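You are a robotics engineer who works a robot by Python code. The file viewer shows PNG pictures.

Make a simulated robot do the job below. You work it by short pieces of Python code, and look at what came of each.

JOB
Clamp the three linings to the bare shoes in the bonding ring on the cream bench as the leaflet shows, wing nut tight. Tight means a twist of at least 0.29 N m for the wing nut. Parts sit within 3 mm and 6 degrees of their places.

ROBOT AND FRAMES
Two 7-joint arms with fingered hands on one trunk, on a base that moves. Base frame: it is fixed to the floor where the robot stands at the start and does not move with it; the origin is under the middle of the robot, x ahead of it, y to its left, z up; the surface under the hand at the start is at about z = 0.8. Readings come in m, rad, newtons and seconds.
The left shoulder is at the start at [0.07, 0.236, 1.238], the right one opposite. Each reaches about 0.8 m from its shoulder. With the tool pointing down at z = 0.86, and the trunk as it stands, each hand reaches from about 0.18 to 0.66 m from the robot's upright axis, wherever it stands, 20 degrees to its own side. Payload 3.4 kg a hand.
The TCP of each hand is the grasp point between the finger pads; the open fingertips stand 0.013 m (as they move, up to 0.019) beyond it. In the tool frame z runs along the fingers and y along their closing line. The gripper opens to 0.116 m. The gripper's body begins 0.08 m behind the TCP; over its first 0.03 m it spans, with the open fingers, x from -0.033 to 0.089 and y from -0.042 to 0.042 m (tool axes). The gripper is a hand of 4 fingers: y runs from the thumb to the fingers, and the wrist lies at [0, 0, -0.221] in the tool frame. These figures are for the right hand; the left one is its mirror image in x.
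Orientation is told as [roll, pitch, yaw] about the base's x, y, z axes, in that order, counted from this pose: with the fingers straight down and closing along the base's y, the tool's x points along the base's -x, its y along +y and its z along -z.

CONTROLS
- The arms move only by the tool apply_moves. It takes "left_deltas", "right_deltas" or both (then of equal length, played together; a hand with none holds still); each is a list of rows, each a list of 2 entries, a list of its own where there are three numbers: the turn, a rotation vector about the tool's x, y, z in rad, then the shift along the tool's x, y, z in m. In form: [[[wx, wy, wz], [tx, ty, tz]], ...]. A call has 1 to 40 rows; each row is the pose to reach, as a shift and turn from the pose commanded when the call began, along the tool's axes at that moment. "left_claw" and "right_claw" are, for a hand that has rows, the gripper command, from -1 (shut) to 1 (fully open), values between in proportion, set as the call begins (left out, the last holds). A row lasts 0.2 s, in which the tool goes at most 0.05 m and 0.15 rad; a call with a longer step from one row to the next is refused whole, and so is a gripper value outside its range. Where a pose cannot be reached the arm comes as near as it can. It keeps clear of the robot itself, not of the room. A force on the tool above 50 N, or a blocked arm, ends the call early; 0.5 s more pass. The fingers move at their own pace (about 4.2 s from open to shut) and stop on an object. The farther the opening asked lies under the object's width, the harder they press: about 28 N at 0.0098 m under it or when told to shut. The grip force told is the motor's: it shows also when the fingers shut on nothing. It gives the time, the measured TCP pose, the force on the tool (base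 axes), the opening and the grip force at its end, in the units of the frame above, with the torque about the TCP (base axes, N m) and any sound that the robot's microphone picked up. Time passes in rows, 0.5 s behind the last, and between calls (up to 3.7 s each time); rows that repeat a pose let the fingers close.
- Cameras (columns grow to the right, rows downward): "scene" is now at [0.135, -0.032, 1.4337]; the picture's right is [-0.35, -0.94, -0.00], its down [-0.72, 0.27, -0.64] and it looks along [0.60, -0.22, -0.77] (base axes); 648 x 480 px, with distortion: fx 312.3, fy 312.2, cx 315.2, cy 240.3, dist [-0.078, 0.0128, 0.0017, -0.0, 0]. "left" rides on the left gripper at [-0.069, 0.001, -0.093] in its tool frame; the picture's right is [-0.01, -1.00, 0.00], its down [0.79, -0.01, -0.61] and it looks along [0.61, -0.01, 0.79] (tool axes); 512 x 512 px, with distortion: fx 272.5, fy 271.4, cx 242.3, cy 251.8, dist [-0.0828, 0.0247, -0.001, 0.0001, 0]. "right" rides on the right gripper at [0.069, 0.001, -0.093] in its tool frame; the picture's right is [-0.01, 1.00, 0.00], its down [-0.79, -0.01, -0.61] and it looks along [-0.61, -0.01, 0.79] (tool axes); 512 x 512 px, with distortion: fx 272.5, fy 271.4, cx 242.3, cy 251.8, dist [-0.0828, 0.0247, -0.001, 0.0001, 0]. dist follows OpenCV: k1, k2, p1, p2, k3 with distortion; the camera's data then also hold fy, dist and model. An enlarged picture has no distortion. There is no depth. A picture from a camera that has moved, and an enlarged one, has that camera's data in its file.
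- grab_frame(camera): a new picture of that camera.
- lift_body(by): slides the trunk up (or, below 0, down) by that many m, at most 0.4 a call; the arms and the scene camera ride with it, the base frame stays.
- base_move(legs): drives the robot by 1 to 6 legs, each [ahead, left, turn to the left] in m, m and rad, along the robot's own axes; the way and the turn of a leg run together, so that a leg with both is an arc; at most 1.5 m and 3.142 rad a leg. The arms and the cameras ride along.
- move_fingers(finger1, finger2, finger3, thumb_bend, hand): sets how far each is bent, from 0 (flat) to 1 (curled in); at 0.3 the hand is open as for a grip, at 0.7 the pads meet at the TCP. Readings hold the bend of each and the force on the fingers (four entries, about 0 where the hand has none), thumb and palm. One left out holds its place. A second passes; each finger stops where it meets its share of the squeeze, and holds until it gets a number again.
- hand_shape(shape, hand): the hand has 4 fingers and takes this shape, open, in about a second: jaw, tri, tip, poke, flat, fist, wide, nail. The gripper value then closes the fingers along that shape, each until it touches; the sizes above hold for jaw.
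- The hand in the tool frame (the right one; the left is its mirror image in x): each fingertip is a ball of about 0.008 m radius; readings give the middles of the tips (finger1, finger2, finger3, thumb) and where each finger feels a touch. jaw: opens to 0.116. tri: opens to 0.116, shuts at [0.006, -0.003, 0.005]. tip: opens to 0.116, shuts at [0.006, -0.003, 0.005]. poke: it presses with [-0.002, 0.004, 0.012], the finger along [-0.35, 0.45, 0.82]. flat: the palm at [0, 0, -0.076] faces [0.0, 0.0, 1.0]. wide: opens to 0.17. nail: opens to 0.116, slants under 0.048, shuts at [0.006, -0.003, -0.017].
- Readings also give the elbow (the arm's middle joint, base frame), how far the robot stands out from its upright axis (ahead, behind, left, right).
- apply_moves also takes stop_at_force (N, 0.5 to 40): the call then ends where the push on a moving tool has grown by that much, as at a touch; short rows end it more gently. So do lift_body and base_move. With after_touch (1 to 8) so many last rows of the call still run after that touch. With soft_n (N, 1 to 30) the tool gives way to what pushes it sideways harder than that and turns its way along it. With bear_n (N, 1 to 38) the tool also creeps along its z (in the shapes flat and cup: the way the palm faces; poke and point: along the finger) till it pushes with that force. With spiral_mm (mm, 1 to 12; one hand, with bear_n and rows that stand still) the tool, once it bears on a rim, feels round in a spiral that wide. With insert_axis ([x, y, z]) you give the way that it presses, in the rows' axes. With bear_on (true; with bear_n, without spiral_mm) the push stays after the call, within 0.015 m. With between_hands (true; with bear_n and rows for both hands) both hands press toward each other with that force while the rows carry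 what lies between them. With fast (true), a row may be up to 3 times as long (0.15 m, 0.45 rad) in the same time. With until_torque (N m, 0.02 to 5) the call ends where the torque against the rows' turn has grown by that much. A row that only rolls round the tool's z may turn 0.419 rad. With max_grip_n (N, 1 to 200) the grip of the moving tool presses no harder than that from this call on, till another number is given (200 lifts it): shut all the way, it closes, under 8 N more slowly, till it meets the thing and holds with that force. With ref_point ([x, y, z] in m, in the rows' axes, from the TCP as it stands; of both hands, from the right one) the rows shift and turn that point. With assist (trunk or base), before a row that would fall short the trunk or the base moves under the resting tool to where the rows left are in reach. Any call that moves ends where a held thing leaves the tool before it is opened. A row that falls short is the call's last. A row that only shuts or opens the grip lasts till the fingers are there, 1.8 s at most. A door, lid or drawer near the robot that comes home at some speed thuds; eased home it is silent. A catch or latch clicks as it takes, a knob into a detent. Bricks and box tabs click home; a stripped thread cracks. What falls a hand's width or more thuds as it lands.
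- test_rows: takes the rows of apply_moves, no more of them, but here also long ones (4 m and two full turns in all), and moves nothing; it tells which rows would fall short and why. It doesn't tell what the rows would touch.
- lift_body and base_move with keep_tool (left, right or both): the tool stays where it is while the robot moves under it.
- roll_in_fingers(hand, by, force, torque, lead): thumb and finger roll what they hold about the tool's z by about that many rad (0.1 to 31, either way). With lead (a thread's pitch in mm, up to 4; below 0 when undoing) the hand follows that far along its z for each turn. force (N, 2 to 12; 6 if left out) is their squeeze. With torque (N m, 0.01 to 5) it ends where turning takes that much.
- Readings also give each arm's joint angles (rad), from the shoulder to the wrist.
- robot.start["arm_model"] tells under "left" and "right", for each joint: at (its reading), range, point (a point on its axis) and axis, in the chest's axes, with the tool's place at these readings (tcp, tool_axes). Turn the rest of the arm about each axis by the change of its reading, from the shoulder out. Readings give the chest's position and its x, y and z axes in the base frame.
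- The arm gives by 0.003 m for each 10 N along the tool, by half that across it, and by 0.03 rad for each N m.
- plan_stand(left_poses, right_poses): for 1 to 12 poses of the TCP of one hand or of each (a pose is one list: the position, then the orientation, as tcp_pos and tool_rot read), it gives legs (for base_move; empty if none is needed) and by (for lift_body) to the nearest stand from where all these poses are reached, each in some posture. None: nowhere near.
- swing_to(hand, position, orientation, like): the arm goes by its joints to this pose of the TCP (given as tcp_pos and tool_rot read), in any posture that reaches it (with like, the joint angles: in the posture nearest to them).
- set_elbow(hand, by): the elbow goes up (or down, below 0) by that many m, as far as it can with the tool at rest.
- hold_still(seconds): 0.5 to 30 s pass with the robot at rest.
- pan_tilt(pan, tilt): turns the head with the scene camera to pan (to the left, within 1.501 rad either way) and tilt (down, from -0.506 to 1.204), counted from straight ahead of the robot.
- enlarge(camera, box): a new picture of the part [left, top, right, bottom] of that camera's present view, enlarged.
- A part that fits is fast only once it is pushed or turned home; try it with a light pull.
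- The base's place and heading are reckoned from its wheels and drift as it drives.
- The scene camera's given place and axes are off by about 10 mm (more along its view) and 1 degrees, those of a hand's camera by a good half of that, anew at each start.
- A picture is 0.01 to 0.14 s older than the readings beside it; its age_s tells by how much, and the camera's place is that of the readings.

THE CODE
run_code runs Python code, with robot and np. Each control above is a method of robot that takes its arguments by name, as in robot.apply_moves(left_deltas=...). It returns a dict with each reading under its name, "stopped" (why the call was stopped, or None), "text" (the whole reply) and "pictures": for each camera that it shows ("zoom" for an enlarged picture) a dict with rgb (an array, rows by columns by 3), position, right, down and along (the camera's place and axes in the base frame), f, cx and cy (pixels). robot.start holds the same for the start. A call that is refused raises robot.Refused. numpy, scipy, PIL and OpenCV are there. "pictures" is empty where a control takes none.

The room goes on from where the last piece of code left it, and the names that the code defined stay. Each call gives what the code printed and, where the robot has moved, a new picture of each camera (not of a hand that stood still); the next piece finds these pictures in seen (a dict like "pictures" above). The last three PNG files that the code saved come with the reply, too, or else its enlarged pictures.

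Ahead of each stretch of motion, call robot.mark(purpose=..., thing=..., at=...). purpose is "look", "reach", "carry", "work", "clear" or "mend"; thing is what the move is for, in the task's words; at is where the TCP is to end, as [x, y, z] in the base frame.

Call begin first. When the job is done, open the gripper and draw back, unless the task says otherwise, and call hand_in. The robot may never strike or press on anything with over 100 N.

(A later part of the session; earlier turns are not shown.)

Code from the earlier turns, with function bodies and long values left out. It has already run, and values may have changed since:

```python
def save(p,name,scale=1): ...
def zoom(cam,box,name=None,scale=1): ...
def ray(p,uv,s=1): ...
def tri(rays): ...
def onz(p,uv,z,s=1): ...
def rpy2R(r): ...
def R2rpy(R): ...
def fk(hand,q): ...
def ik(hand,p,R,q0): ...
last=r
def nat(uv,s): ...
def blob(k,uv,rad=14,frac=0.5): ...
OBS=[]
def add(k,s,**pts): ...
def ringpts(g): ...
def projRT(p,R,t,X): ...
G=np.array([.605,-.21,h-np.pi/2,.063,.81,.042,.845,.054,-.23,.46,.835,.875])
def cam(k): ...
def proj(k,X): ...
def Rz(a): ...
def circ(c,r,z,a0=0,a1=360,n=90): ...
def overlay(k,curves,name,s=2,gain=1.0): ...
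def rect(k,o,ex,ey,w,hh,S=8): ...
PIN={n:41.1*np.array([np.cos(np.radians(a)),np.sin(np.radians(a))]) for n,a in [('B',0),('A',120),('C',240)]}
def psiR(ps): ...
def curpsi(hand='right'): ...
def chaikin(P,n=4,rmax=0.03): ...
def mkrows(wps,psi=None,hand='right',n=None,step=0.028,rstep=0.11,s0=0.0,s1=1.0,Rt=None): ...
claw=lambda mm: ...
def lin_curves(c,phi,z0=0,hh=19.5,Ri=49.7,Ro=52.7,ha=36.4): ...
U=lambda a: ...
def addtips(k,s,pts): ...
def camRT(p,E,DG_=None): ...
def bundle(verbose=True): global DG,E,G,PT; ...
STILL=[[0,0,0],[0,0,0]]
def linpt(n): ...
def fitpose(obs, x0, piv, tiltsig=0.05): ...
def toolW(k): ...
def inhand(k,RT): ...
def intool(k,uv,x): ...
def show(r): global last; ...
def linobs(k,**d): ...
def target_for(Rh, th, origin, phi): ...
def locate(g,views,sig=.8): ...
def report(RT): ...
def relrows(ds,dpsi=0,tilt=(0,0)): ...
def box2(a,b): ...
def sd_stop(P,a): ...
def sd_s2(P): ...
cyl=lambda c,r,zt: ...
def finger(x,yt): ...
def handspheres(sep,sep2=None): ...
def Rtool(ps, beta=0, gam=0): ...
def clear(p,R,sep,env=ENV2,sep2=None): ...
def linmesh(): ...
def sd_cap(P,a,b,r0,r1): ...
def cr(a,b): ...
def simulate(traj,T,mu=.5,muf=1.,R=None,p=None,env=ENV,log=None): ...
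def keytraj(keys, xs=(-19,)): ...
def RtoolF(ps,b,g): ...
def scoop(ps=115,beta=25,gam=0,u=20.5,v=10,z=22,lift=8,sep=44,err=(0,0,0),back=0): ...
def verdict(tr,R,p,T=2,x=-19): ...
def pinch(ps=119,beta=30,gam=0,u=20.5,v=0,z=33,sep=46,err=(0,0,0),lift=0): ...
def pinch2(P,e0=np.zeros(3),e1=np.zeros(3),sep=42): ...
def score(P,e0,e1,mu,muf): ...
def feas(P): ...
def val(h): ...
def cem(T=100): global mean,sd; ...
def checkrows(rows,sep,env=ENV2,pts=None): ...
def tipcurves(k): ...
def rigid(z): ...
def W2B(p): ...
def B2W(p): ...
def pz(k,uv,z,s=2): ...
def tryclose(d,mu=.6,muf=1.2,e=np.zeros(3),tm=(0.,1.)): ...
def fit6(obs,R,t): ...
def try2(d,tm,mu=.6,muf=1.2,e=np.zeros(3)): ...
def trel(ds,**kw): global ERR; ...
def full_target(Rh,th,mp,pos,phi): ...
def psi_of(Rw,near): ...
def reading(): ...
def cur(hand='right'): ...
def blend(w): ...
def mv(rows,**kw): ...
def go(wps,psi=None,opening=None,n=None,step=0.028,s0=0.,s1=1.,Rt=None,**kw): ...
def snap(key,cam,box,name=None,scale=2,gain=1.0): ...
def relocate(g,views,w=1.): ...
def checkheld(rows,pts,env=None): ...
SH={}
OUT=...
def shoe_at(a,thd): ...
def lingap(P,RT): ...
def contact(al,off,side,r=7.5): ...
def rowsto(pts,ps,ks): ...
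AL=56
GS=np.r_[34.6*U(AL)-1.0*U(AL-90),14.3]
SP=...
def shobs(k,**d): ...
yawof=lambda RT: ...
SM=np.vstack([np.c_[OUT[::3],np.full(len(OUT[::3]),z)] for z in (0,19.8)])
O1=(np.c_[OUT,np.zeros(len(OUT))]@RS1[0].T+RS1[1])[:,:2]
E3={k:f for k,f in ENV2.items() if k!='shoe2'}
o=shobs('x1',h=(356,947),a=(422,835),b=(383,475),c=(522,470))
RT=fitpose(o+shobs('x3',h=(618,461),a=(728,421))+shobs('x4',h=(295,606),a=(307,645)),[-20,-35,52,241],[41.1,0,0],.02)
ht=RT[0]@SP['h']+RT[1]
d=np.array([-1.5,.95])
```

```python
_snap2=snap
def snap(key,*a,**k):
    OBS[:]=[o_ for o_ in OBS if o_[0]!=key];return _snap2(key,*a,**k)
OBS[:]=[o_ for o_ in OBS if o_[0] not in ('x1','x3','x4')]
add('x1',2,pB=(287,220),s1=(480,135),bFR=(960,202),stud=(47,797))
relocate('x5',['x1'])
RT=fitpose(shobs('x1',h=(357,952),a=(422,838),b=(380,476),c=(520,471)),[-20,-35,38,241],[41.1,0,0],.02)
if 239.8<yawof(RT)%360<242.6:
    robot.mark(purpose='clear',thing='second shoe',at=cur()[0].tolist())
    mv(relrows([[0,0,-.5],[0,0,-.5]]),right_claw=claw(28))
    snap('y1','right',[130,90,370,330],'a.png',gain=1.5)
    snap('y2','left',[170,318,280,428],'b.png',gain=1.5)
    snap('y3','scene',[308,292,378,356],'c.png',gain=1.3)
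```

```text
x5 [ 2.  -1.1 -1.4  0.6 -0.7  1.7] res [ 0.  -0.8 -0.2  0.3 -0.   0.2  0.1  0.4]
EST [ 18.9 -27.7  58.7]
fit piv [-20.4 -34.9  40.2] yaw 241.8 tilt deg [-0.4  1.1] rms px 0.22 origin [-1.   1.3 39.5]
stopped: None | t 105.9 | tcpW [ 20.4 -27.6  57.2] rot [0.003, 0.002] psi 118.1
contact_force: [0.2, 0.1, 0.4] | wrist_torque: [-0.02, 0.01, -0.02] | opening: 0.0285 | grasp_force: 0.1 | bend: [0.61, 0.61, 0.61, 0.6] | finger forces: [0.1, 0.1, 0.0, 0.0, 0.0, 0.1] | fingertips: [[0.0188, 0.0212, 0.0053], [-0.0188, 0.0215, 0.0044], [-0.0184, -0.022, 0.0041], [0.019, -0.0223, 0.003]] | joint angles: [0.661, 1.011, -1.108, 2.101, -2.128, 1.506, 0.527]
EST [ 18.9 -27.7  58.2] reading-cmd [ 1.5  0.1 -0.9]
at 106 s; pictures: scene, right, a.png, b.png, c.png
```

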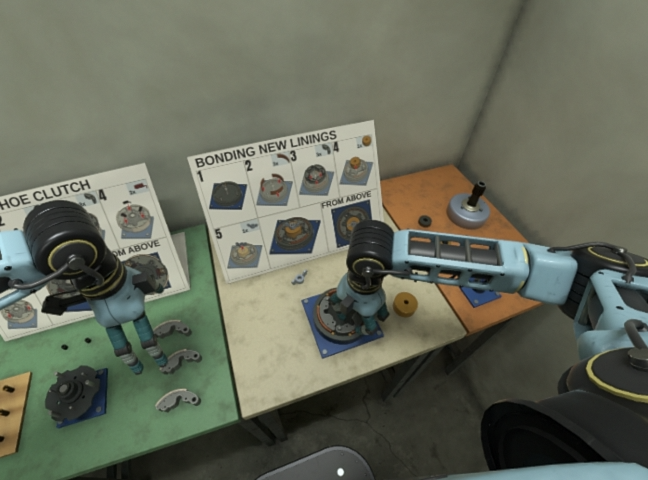

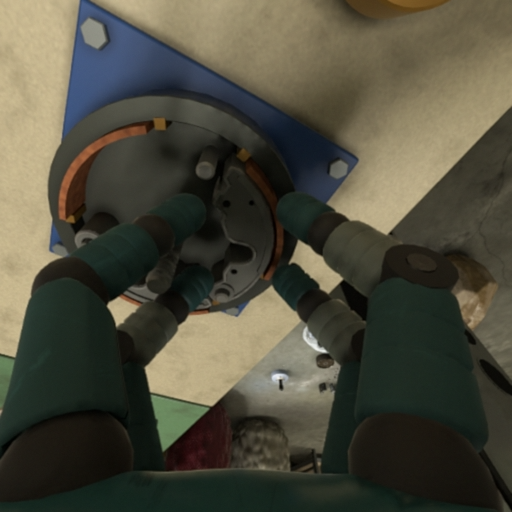

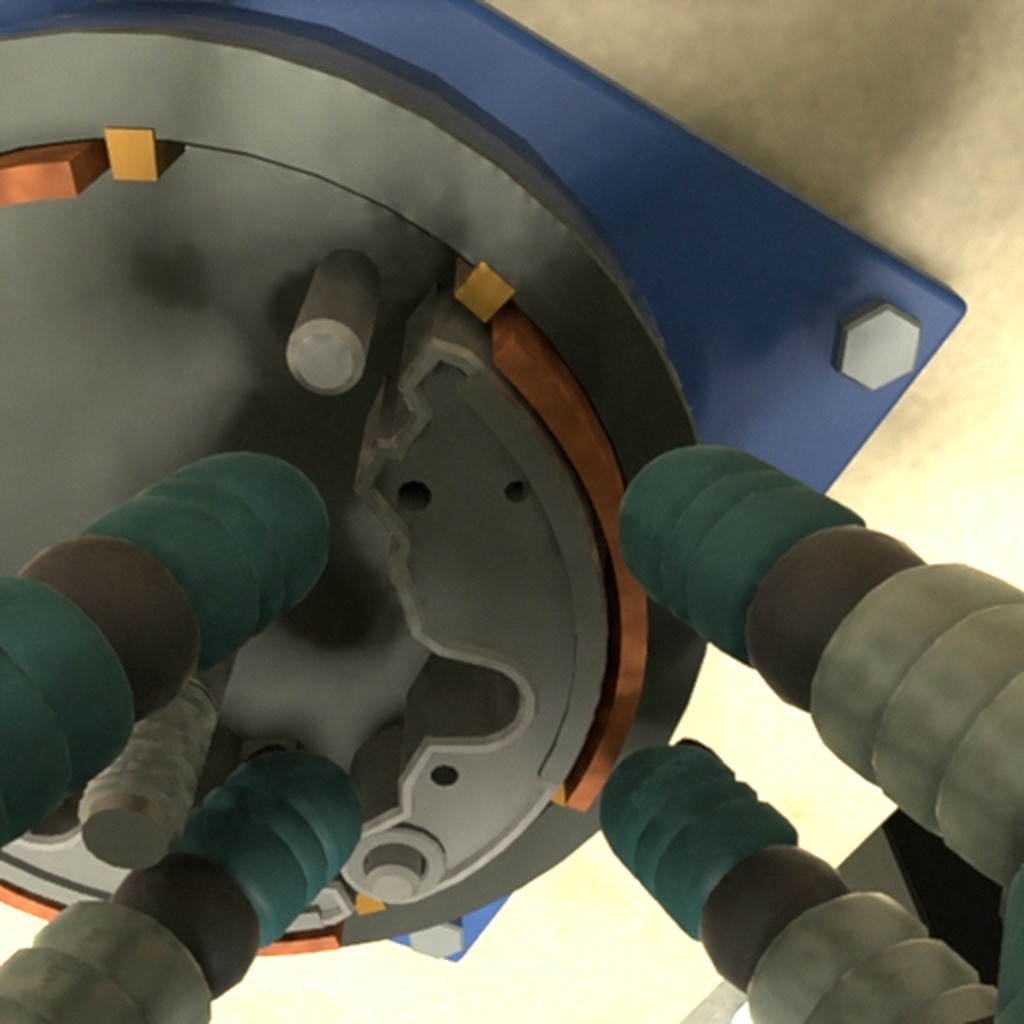

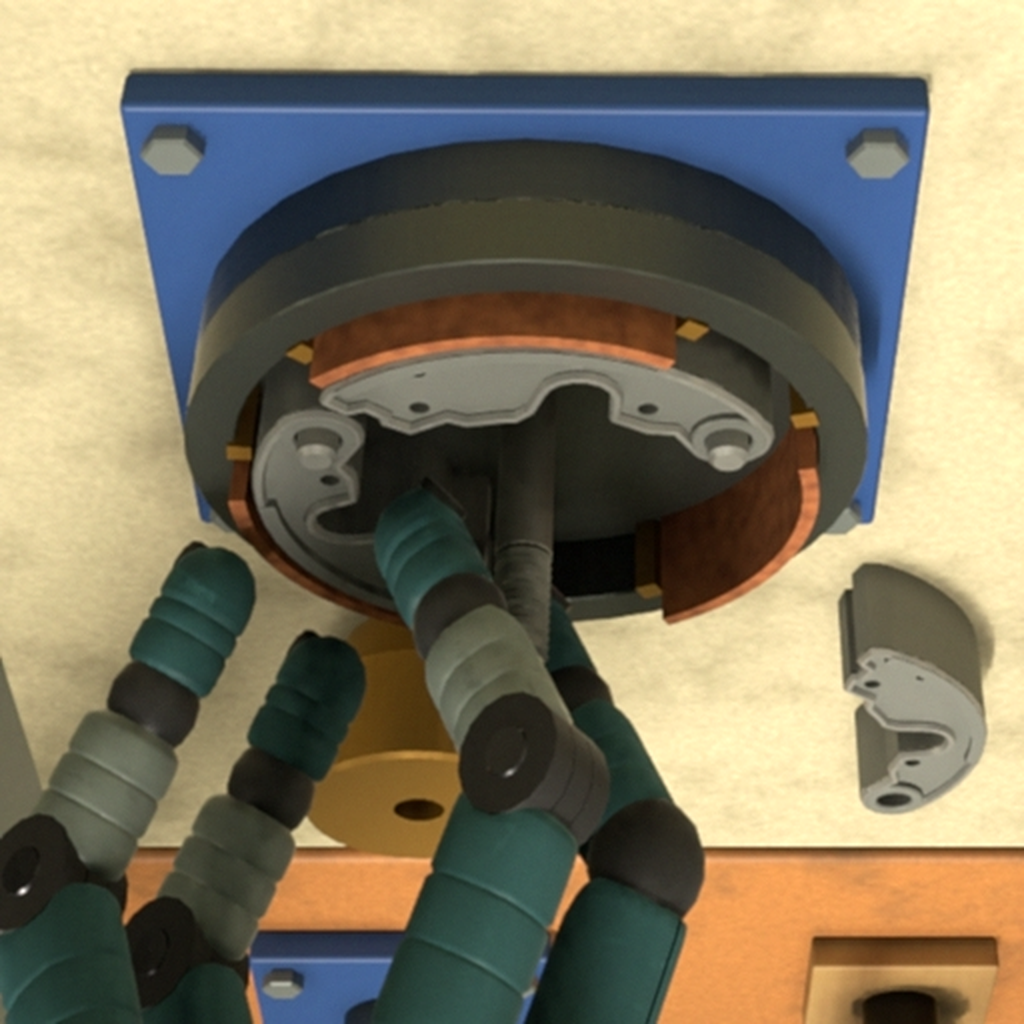

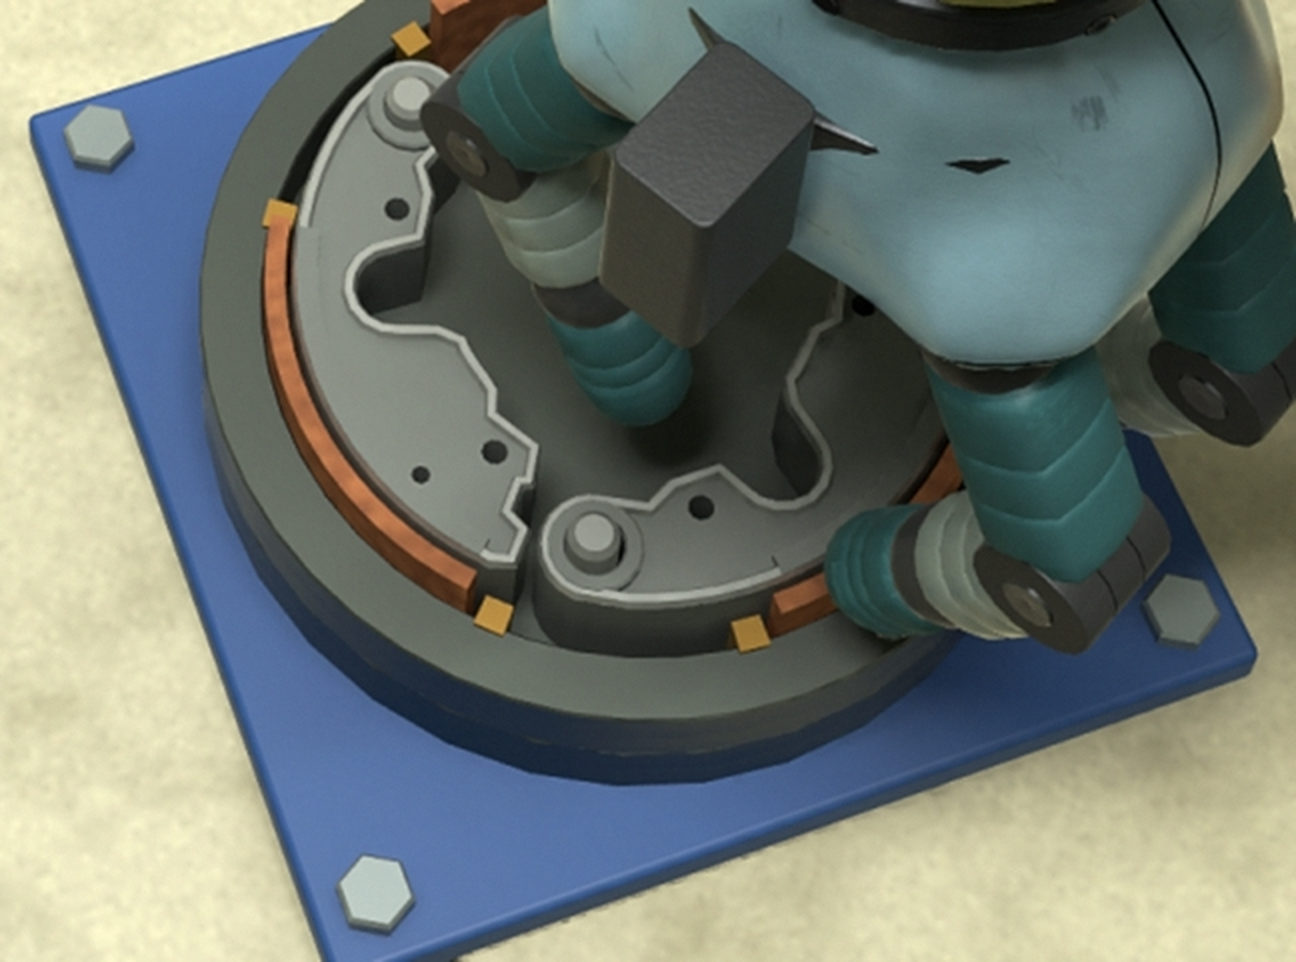

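```python
add('y1',2,pB=(325,360),s1=(484,292),s2=(131,154),bFR=(880,346),pC=(391,885),stud=(126,839))
relocate('y',['y1'])
RS2_=fitpose(shobs('y1',a=(444,775),b=(414,495),c=(516,491)),[-20,-35,22,241],[41.1,0,0],.01)
O2=(np.c_[OUT,np.zeros(len(OUT))]@RS2_[0].T+RS2_[1])[:,:2]
for sw in (-1,0,1.3,2.6):
    O3=shoe_at(0,sw);print(sw,np.linalg.norm(O2[:,None]-O3[None],axis=2).min(),np.linalg.norm(O1[:,None]-O3[None],axis=2).min())
gap=np.linalg.norm(O2[:,None]-shoe_at(0,1)[None],axis=2).min()
gp=SH[3][0]@GS+SH[3][1];ps=SH[3][2]+AL
wps=[[21,-31,82],[60,-15,94],[gp[0]-6,gp[1]-6,82],[gp[0],gp[1],50]]
rows=mkrows(wps,ps);c=checkrows(rows,52,E3);print(len(rows),c)
if gap>1 and all(v>2 for v in c.values()):
    robot.mark(purpose='reach',thing='third shoe',at=W2B(gp+[0,0,5]).tolist())
    mv(rows,right_claw=claw(36))
    snap('v1','right',[150,80,370,300],'a.png',gain=1.3)
    snap('v3','scene',[308,282,378,346],'c.png',gain=1.2)
```

```text
y [ 0.8  2.3  2.4 -0.2  0.1  0. ] res [-0.2 -0.3 -0.1  0.4 -0.1 -0.1  0.   0.3  0.8 -0.1 -0.1 -0.1]
EST [ 18.9 -27.8  58.2]
fit piv [-20.2 -35.6  22.5] yaw 242.0 tilt deg [-0.1  0.1] rms px 0.2 origin [-1.   0.7 22.3]
-1 0.7622396345643311 3.344332654572355
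0 0.7613305352983897 2.2322279072472684
1.3 0.7542417237468613 0.9577052684847454
2.6 0.7598563175567346 0.175765883556646
9 {'stud': 2.0}
at 106 s; pictures: none, as the robot has not moved
```

```python
wps=[[22,-34,92],[62,-22,98],[gp[0]-6,gp[1]-6,84],[gp[0],gp[1],50]]
rows=mkrows(wps,ps);c=checkrows(mkrows(wps,ps,n=35),52,E3);print(len(rows),c)
if all(v>2 for v in c.values()):
    robot.mark(purpose='reach',thing='third shoe',at=W2B(gp+[0,0,5]).tolist())
    mv(rows,right_claw=claw(36))
    snap('v1','right',[150,80,370,300],'a.png',gain=1.3)
    snap('v3','scene',[308,282,378,346],'c.png',gain=1.2)
```

```text
9 {'stud': 1.9, 'ringtop': 5.3}
at 106 s; pictures: none, as the robot has not moved
```

```python
for s0 in (0,.25):
    rr_=mkrows(wps,ps,n=35,s0=s0)
    print([checkrows([r_],52,E3).get('stud') for r_ in rr_[:16]])
print(checkrows(STILL if isinstance(STILL[0][0],list) else [STILL],44,E3))
```

```text
[2.0, 1.9, 2.2, 3.1, 4.4, 5.8, 7.3, None, None, None, None, None, None, None, None, None]
[2.1, 2.2, 2.8, 3.8, 5.3, 6.9, None, None, None, None, None, None, None, None, None, None]
{'pinB': 6.2, 'stud': 2.1, 'ringtop': 2.8}
at 106 s; pictures: none, as the robot has not moved
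```

```python
robot.mark(purpose='reach',thing='third shoe',at=W2B(gp+[0,0,5]).tolist())
mv(mkrows(wps,ps,s0=.2,n=10),right_claw=claw(36))
snap('v1','right',[150,80,370,300],'a.png',gain=1.3)
snap('v3','scene',[308,282,378,346],'c.png',gain=1.2)
```

```text
stopped: None | t 108.9 | tcpW [134.2  84.9  50.5] rot [-0.007, 0.002] psi 104.3
contact_force: [-0.2, 0.3, -0.5] | wrist_torque: [0.01, 0.0, 0.01] | opening: 0.0361 | grasp_force: 0.1 | bend: [0.58, 0.58, 0.58, 0.57] | finger forces: [0.1, 0.0, 0.1, 0.0, 0.1, 0.0] | fingertips: [[0.0192, 0.0257, 0.0047], [-0.0193, 0.0258, 0.0055], [-0.0191, -0.0268, 0.0043], [0.0187, -0.0266, 0.0049]] | joint angles: [0.756, 0.986, -0.998, 1.585, -1.995, 1.429, 0.271]
EST [133.7  84.   50.2] reading-cmd [0.7 1.3 0.5]
at 109 s; pictures: scene, right, a.png, c.png
```

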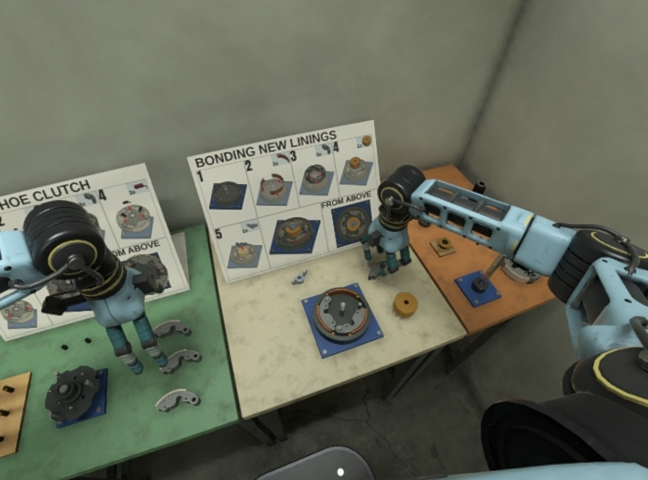

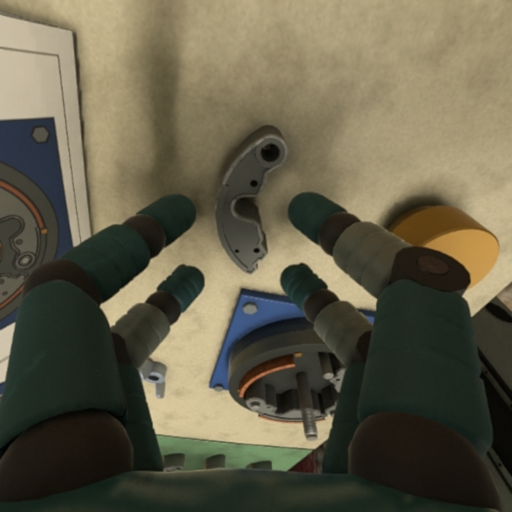

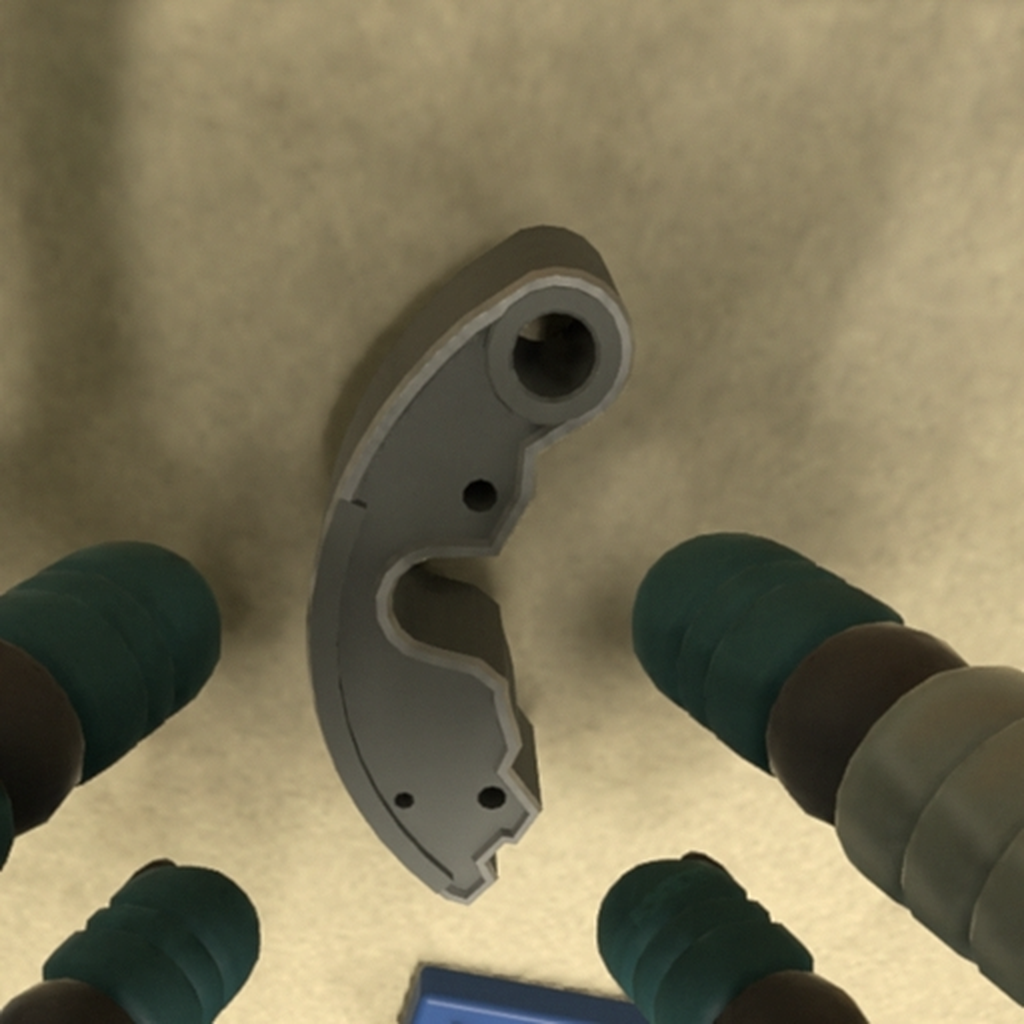

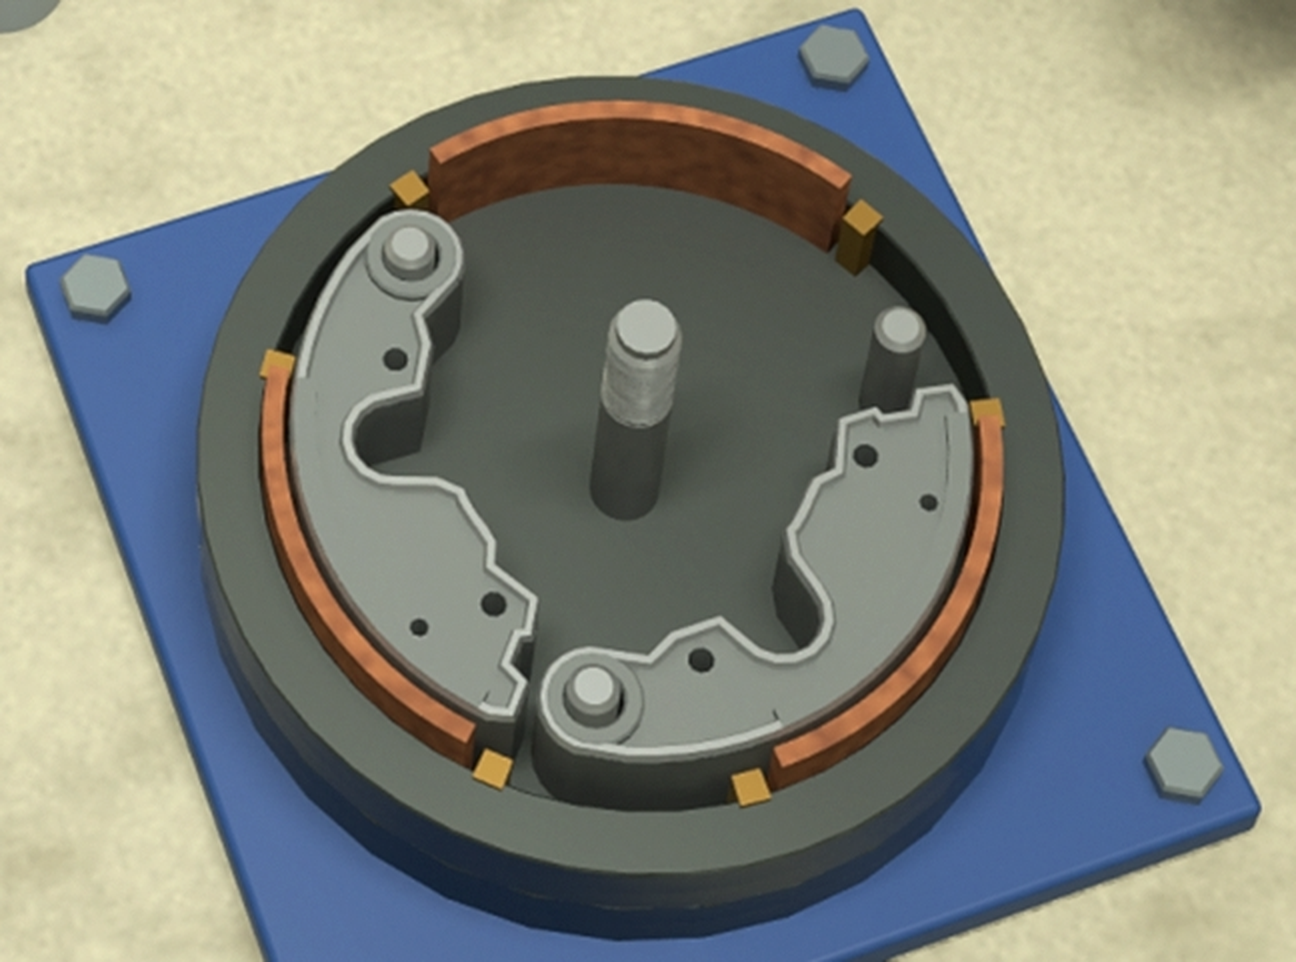

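```python
RT=fitpose(shobs('v1',h=(554,355),a=(480,495),b=(491,797),c=(404,800)),np.r_[gp,SH[3][2]],GS,.01)
gp2=RT[0]@GS+RT[1];print(gp,gp2,yawof(RT))
if np.linalg.norm(gp2-gp)<4:
    tg=gp2+[0,0,5.4]
    robot.mark(purpose='reach',thing='third shoe',at=W2B(tg).tolist())
    go([[tg[0],tg[1],38],tg],yawof(RT)+AL,n=3)
    mv(STILL*2 if isinstance(STILL[0][0],list) else [STILL]*2,right_claw=-1,max_grip_n=10)
    snap('w1','right',[150,130,350,330],'a.png',gain=1.5)
```

```text
fit piv [133.2  83.1  15.3] yaw 48.2 tilt deg [-0.   0.1] rms px 0.23 origin [142.7  49.8   0.9]
[133.4518  83.6049  16.6   ] [133.2242  83.082   15.2544] 48.23229468101831
stopped: None | t 110.0 | tcpW [131.6  83.1  20.7] rot [-0.004, 0.003] psi 104.4
contact_force: [-0.1, -1.3, -0.1] | wrist_torque: [-0.02, 0.01, 0.0] | opening: 0.0361 | grasp_force: 0.0 | bend: [0.58, 0.58, 0.58, 0.57] | finger forces: [0.0, 0.0, 0.1, 0.1, 0.0, 0.1] | fingertips: [[0.0192, 0.0257, 0.0047], [-0.0193, 0.0258, 0.0055], [-0.0191, -0.0268, 0.0043], [0.0187, -0.0266, 0.0049]] | joint angles: [0.724, 0.948, -1.023, 1.524, -2.026, 1.37, 0.258]
EST [133.2  83.1  20.7] reading-cmd [-1.7  0.1  0.1]
stopped: None | t 111.4 | tcpW [131.7  83.1  20.8] rot [-0.004, 0.003] psi 104.4
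contact_force: [-0.1, 0.2, -0.6] | mean force: [0.1, 0.06, 0.04] | wrist_torque: [0.02, -0.03, 0.02] | opening: 0.0195 | grasp_force: 7.8 | bend: [0.66, 0.64, 0.63, 0.62] | finger forces: [4.9, 7.1, 5.5, 0.0, 6.6, 0.0] | fingertips: [[0.019, 0.0135, 0.0035], [-0.0192, 0.0165, 0.0049], [-0.0191, -0.0184, 0.0032], [0.0192, -0.0192, 0.0044]] | touch: [[0.0221, 0.0088, 0.0042], [-0.018, 0.0096, 0.0051], [-0.0153, -0.0116, 0.0042], [0.0166, -0.0139, 0.0042]] | joint angles: [0.724, 0.948, -1.023, 1.524, -2.026, 1.368, 0.258]
EST [133.2  83.1  20.7] reading-cmd [-1.5  0.   0.2]
at 111 s; pictures: scene, right, a.png
```

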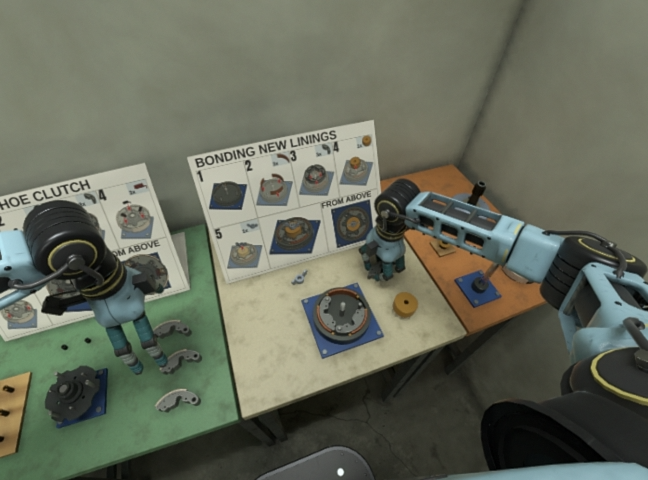

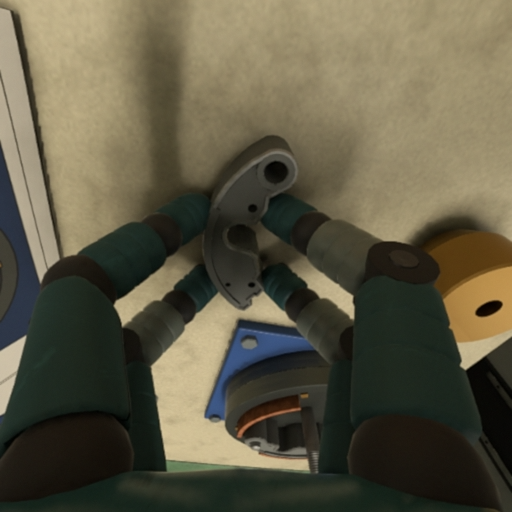

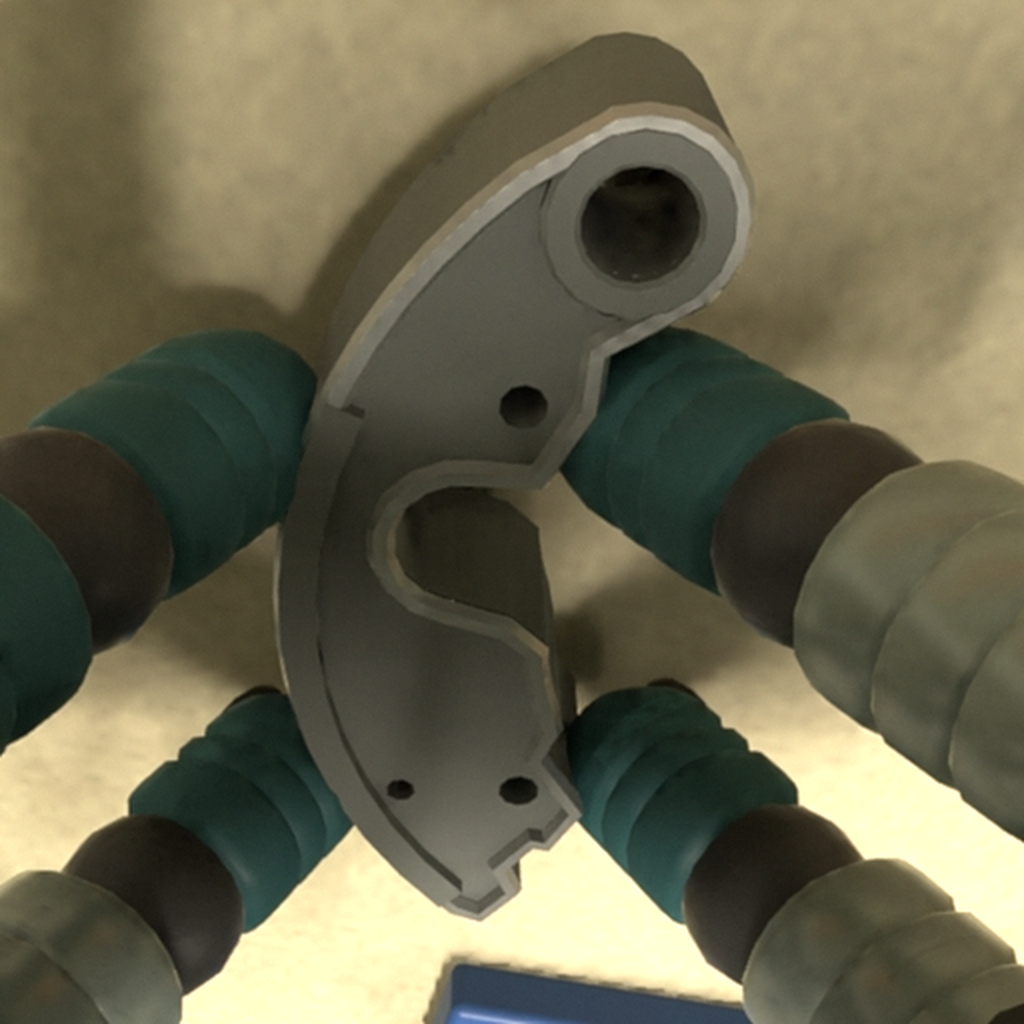

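```python
RT=fitpose(shobs('w1',h=(640,224),a=(524,407),b=(519,790),c=(400,789)),np.r_[gp,SH[3][2]],GS,.02)
Rh,th=inhand('w1',RT);print(Rh.round(3),th)
p,ps=target_for(Rh,Rh@[41.1,0,0]+th,np.r_[PIN['B'],52],0.4);ps%=360;print(p,ps)
E3={k:f for k,f in E3.items() if k not in('shoe3','sh3p')}
c0=B2W(cur()[0])
wps=[c0+[-2,-2,48],[85,65,92],p+[6,8,20],p]
rows=mkrows(wps,ps,s0=.12,s1=.85,n=11);rr_=mkrows(wps,ps,s0=.12,s1=.85,n=35);c1,c2=checkrows(rr_,34,E3),checkheld(rr_,SM@Rh.T+th,E3);print(len(rows),c1,c2)
if min([v for k,v in list(c1.items())+list(c2.items()) if k!='table'])>4:
    robot.mark(purpose='carry',thing='third shoe onto its pivot pin',at=W2B(p-[0,0,14]).tolist())
    mv(rows)
    snap('x1','right',[150,130,350,330],'a.png',gain=1.5)
    snap('x2','right',[100,0,500,400],'b.png',gain=1.4)
    snap('x4','left',[170,318,280,428],'c.png',gain=1.5)
```

```text
fit piv [135.3  85.3  16.2] yaw 45.3 tilt deg [-0.  0.] rms px 0.31 origin [143.1  51.6   1.9]
[[ 0.857 -0.515  0.   ]
 [-0.515 -0.857 -0.001]
 [ 0.001  0.    -1.   ]] [ 1.7985 32.9493 18.7245]
[15.2358 28.984  70.7559] 59.37981647367062
11 {'table': 7.6, 'stud': 7.0} {'table': 1.8, 'pinB': 7.1, 'pinA': 8.6, 'ringtop': 9.8}
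stopped: None | t 114.2 | tcpW [13.6 28.8 71. ] rot [0.0, -0.004] psi 59.5
contact_force: [-0.3, -0.3, -1.0] | wrist_torque: [0.0, 0.0, -0.01] | opening: 0.0201 | grasp_force: 9.9 | bend: [0.66, 0.65, 0.64, 0.62] | finger forces: [7.9, 10.1, 7.7, 0.0, 9.8, 0.1] | fingertips: [[0.019, 0.0135, 0.0035], [-0.0192, 0.0165, 0.0049], [-0.0193, -0.017, 0.0044], [0.019, -0.0179, 0.0041]] | touch: [[0.0208, 0.0086, 0.0044], [-0.0169, 0.0091, 0.0051], [-0.0172, -0.0121, 0.0036], [0.0167, -0.0134, 0.0042]] | joint angles: [0.684, 0.853, -0.983, 1.904, -2.128, 1.604, 1.424]
EST [14.8 28.9 70.8] reading-cmd [-1.6 -0.2  0.3]
at 114 s; pictures: scene, right, a.png, b.png, c.png
```

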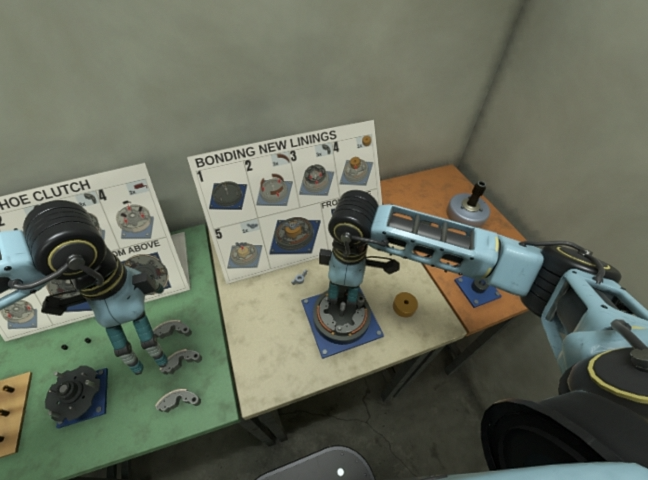

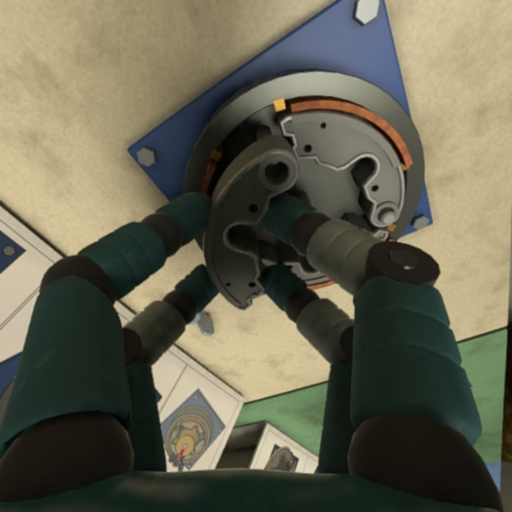

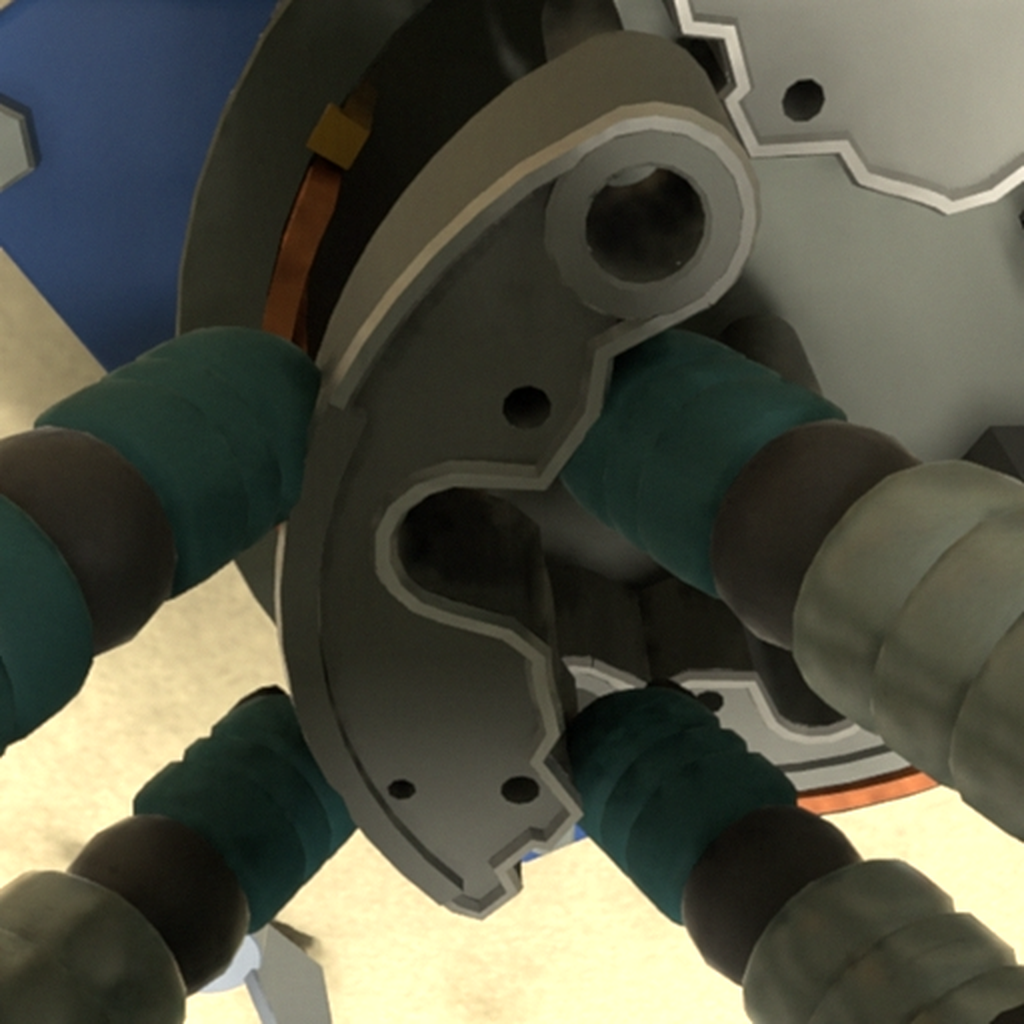

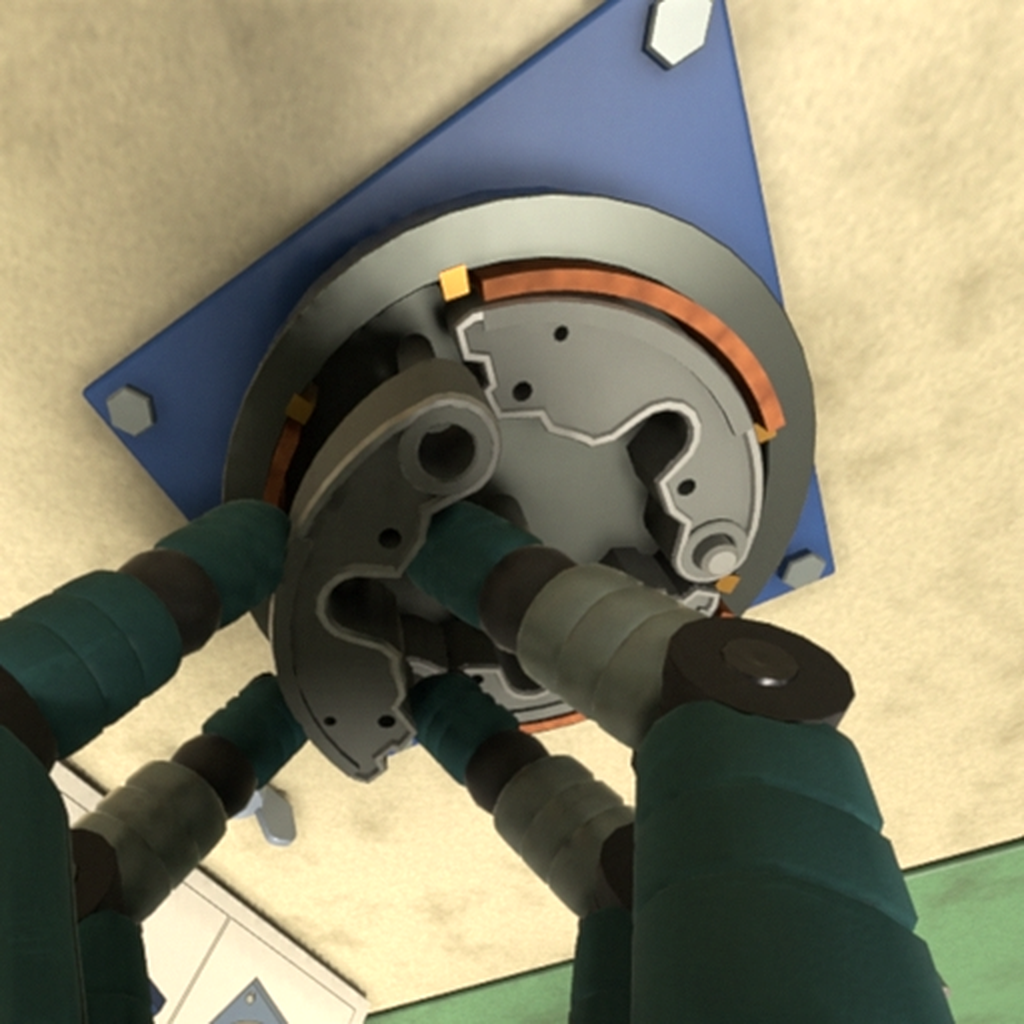

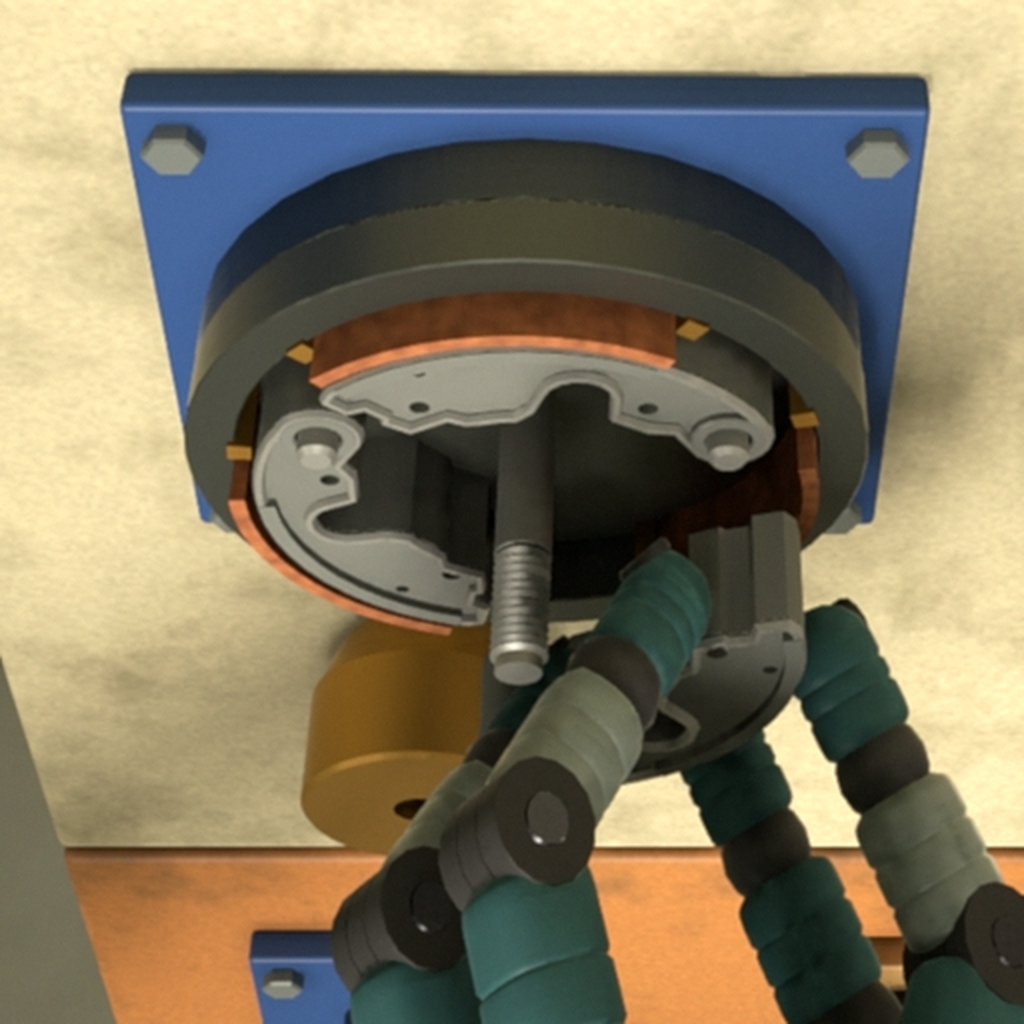

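```python
add('x2',2,bBR=(129,411),bFL=(804,571),s1=(454,282),s2=(300,408),pC=(718,561),s5=(728,583))
add('x1',2,s2=(338,136))
relocate('x',['x2','x1'])
add('x4',2,bFL=(172,157),bBL=(877,161),pC=(315,459),pA=(728,461),stud=(517,672),s5=(303,354),s6=(238,454),s4=(691,329),s3=(804,421))
locate('xl',['x4'],.5)
o=shobs('x1',h=(646,223),a=(527,407),b=(520,789),c=(402,789))
RT=fitpose(o,[41,0,52,0],[41.1,0,0],.02)
o+=shobs('x4',b=(716,652),c=(769,669))
RT=fitpose(o,[41,0,52,0],[41.1,0,0],.02)
fitpose(shobs('x2',a=(686,487),b=(522,391),c=(561,333)),[-20,-35,22,241],[41.1,0,0],.01)
snap('x3','scene',[308,282,378,346],'c.png',gain=1.3)
```

```text
x [ 0.5 -0.6  1.1  0.3  1.4  0.4] res [ 0.6  0.  -0.3  0.2  0.1 -0.  -0.3  0.3  1.2  0.1 -0.7 -0.4 -0.2 -0. ]
EST [13.3 28.7 71.2]
xl [ 1.1  1.3 -1.4 -0.8 -0.1 -0.5] res [-0.2 -0.1 -0.1  0.3  0.  -0.1 -0.2 -0.4  0.2  0.5  0.4 -0.1  0.  -0.  -0.2 -0.1 -0.   0. ]
fit piv [39.5 -0.6 53.1] yaw 0.4 tilt deg [ 0.1 -0.5] rms px 0.37 origin [-1.6 -0.8 52.7]
fit piv [38.7 -0.1 51.5] yaw 0.2 tilt deg [0.8 0.1] rms px 0.47 origin [-2.4 -0.3 51.5]
fit piv [-20.2 -35.7  22.2] yaw 242.1 tilt deg [-0.  0.] rms px 0.02 origin [-1.   0.7 22.2]
at 114 s; pictures: c.png
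```

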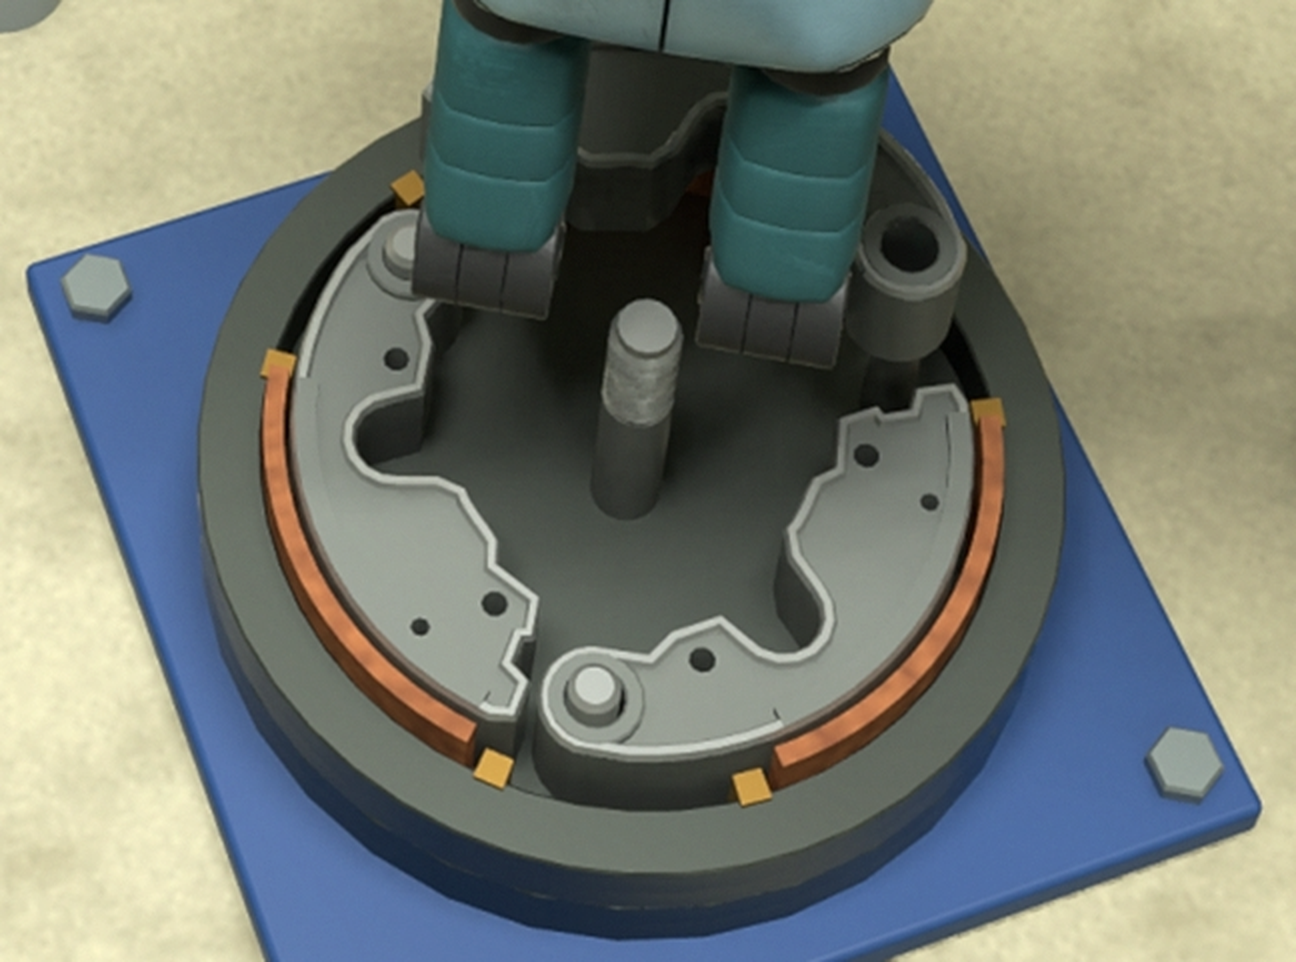

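```python
add('x3',2,bBL=(96,285),bFR=(1185,762),pC=(594,688),stud=(646,326),s4=(277,364),s5=(493,768),s6=(752,787),s1=(987,411))
locate('xs',['x3'],.5)
add('v3',2,bBL=(96,285),bFR=(1184,762),pC=(593,688),stud=(646,326),s4=(277,364),s5=(492,768),s6=(751,787),s1=(987,411))
locate('vs',['v3'],.5)
print('pin B',pz('v3',(899,327),46.1))
RT=fitpose(o+shobs('x3',h=(910,245)),[41,0,52,0],[41.1,0,0],.01)
ht=RT[0]@SP['h']+RT[1];print(ht,pz('x3',(910,245),ht[2]),pz('x1',(646,223),ht[2]))
O3=np.c_[OUT,np.zeros(len(OUT))]@RT[0].T+RT[1]
overlay('x1',[O3,circ(PIN['B'],3.5,22.2),circ(PIN['B'],2.6,46.1)],'a.png',gain=1.6)
overlay('x3',[O3[::2],circ(PIN['B'],3.5,22.2,n=30)],'b.png',gain=1.4)
overlay('x4',[O3[::2]],'c.png',gain=1.6)
```

```text
xs [ 0.3  2.  -1.1  1.2 -0.2  0.2] res [-0.1  0.1 -0.1 -0.1 -0.2  0.3 -0.3 -0.6  0.4  0.2 -0.1 -0.1 -0.1 -0.2  0.4  0.4]
vs [ 0.5 -0.6 -0.9 -0.3 -0.2  0.2] res [-0.4 -0.6  0.1 -0.2 -0.1  0.2 -0.2 -0.2  0.2  0.7  0.1 -0.2  0.1 -0.3  0.1  0.6]
pin B [40.8856 -0.1015 46.1   ]
fit piv [39.  -0.4 52.1] yaw 0.3 tilt deg [ 0.2 -0.1] rms px 0.62 origin [-2.1 -0.6 52. ]
[38.9549 -0.4481 71.8893] [39.251  -0.4889 71.8893] [39.0511 -0.5592 71.8893]
at 114 s; pictures: a.png, b.png, c.png
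```

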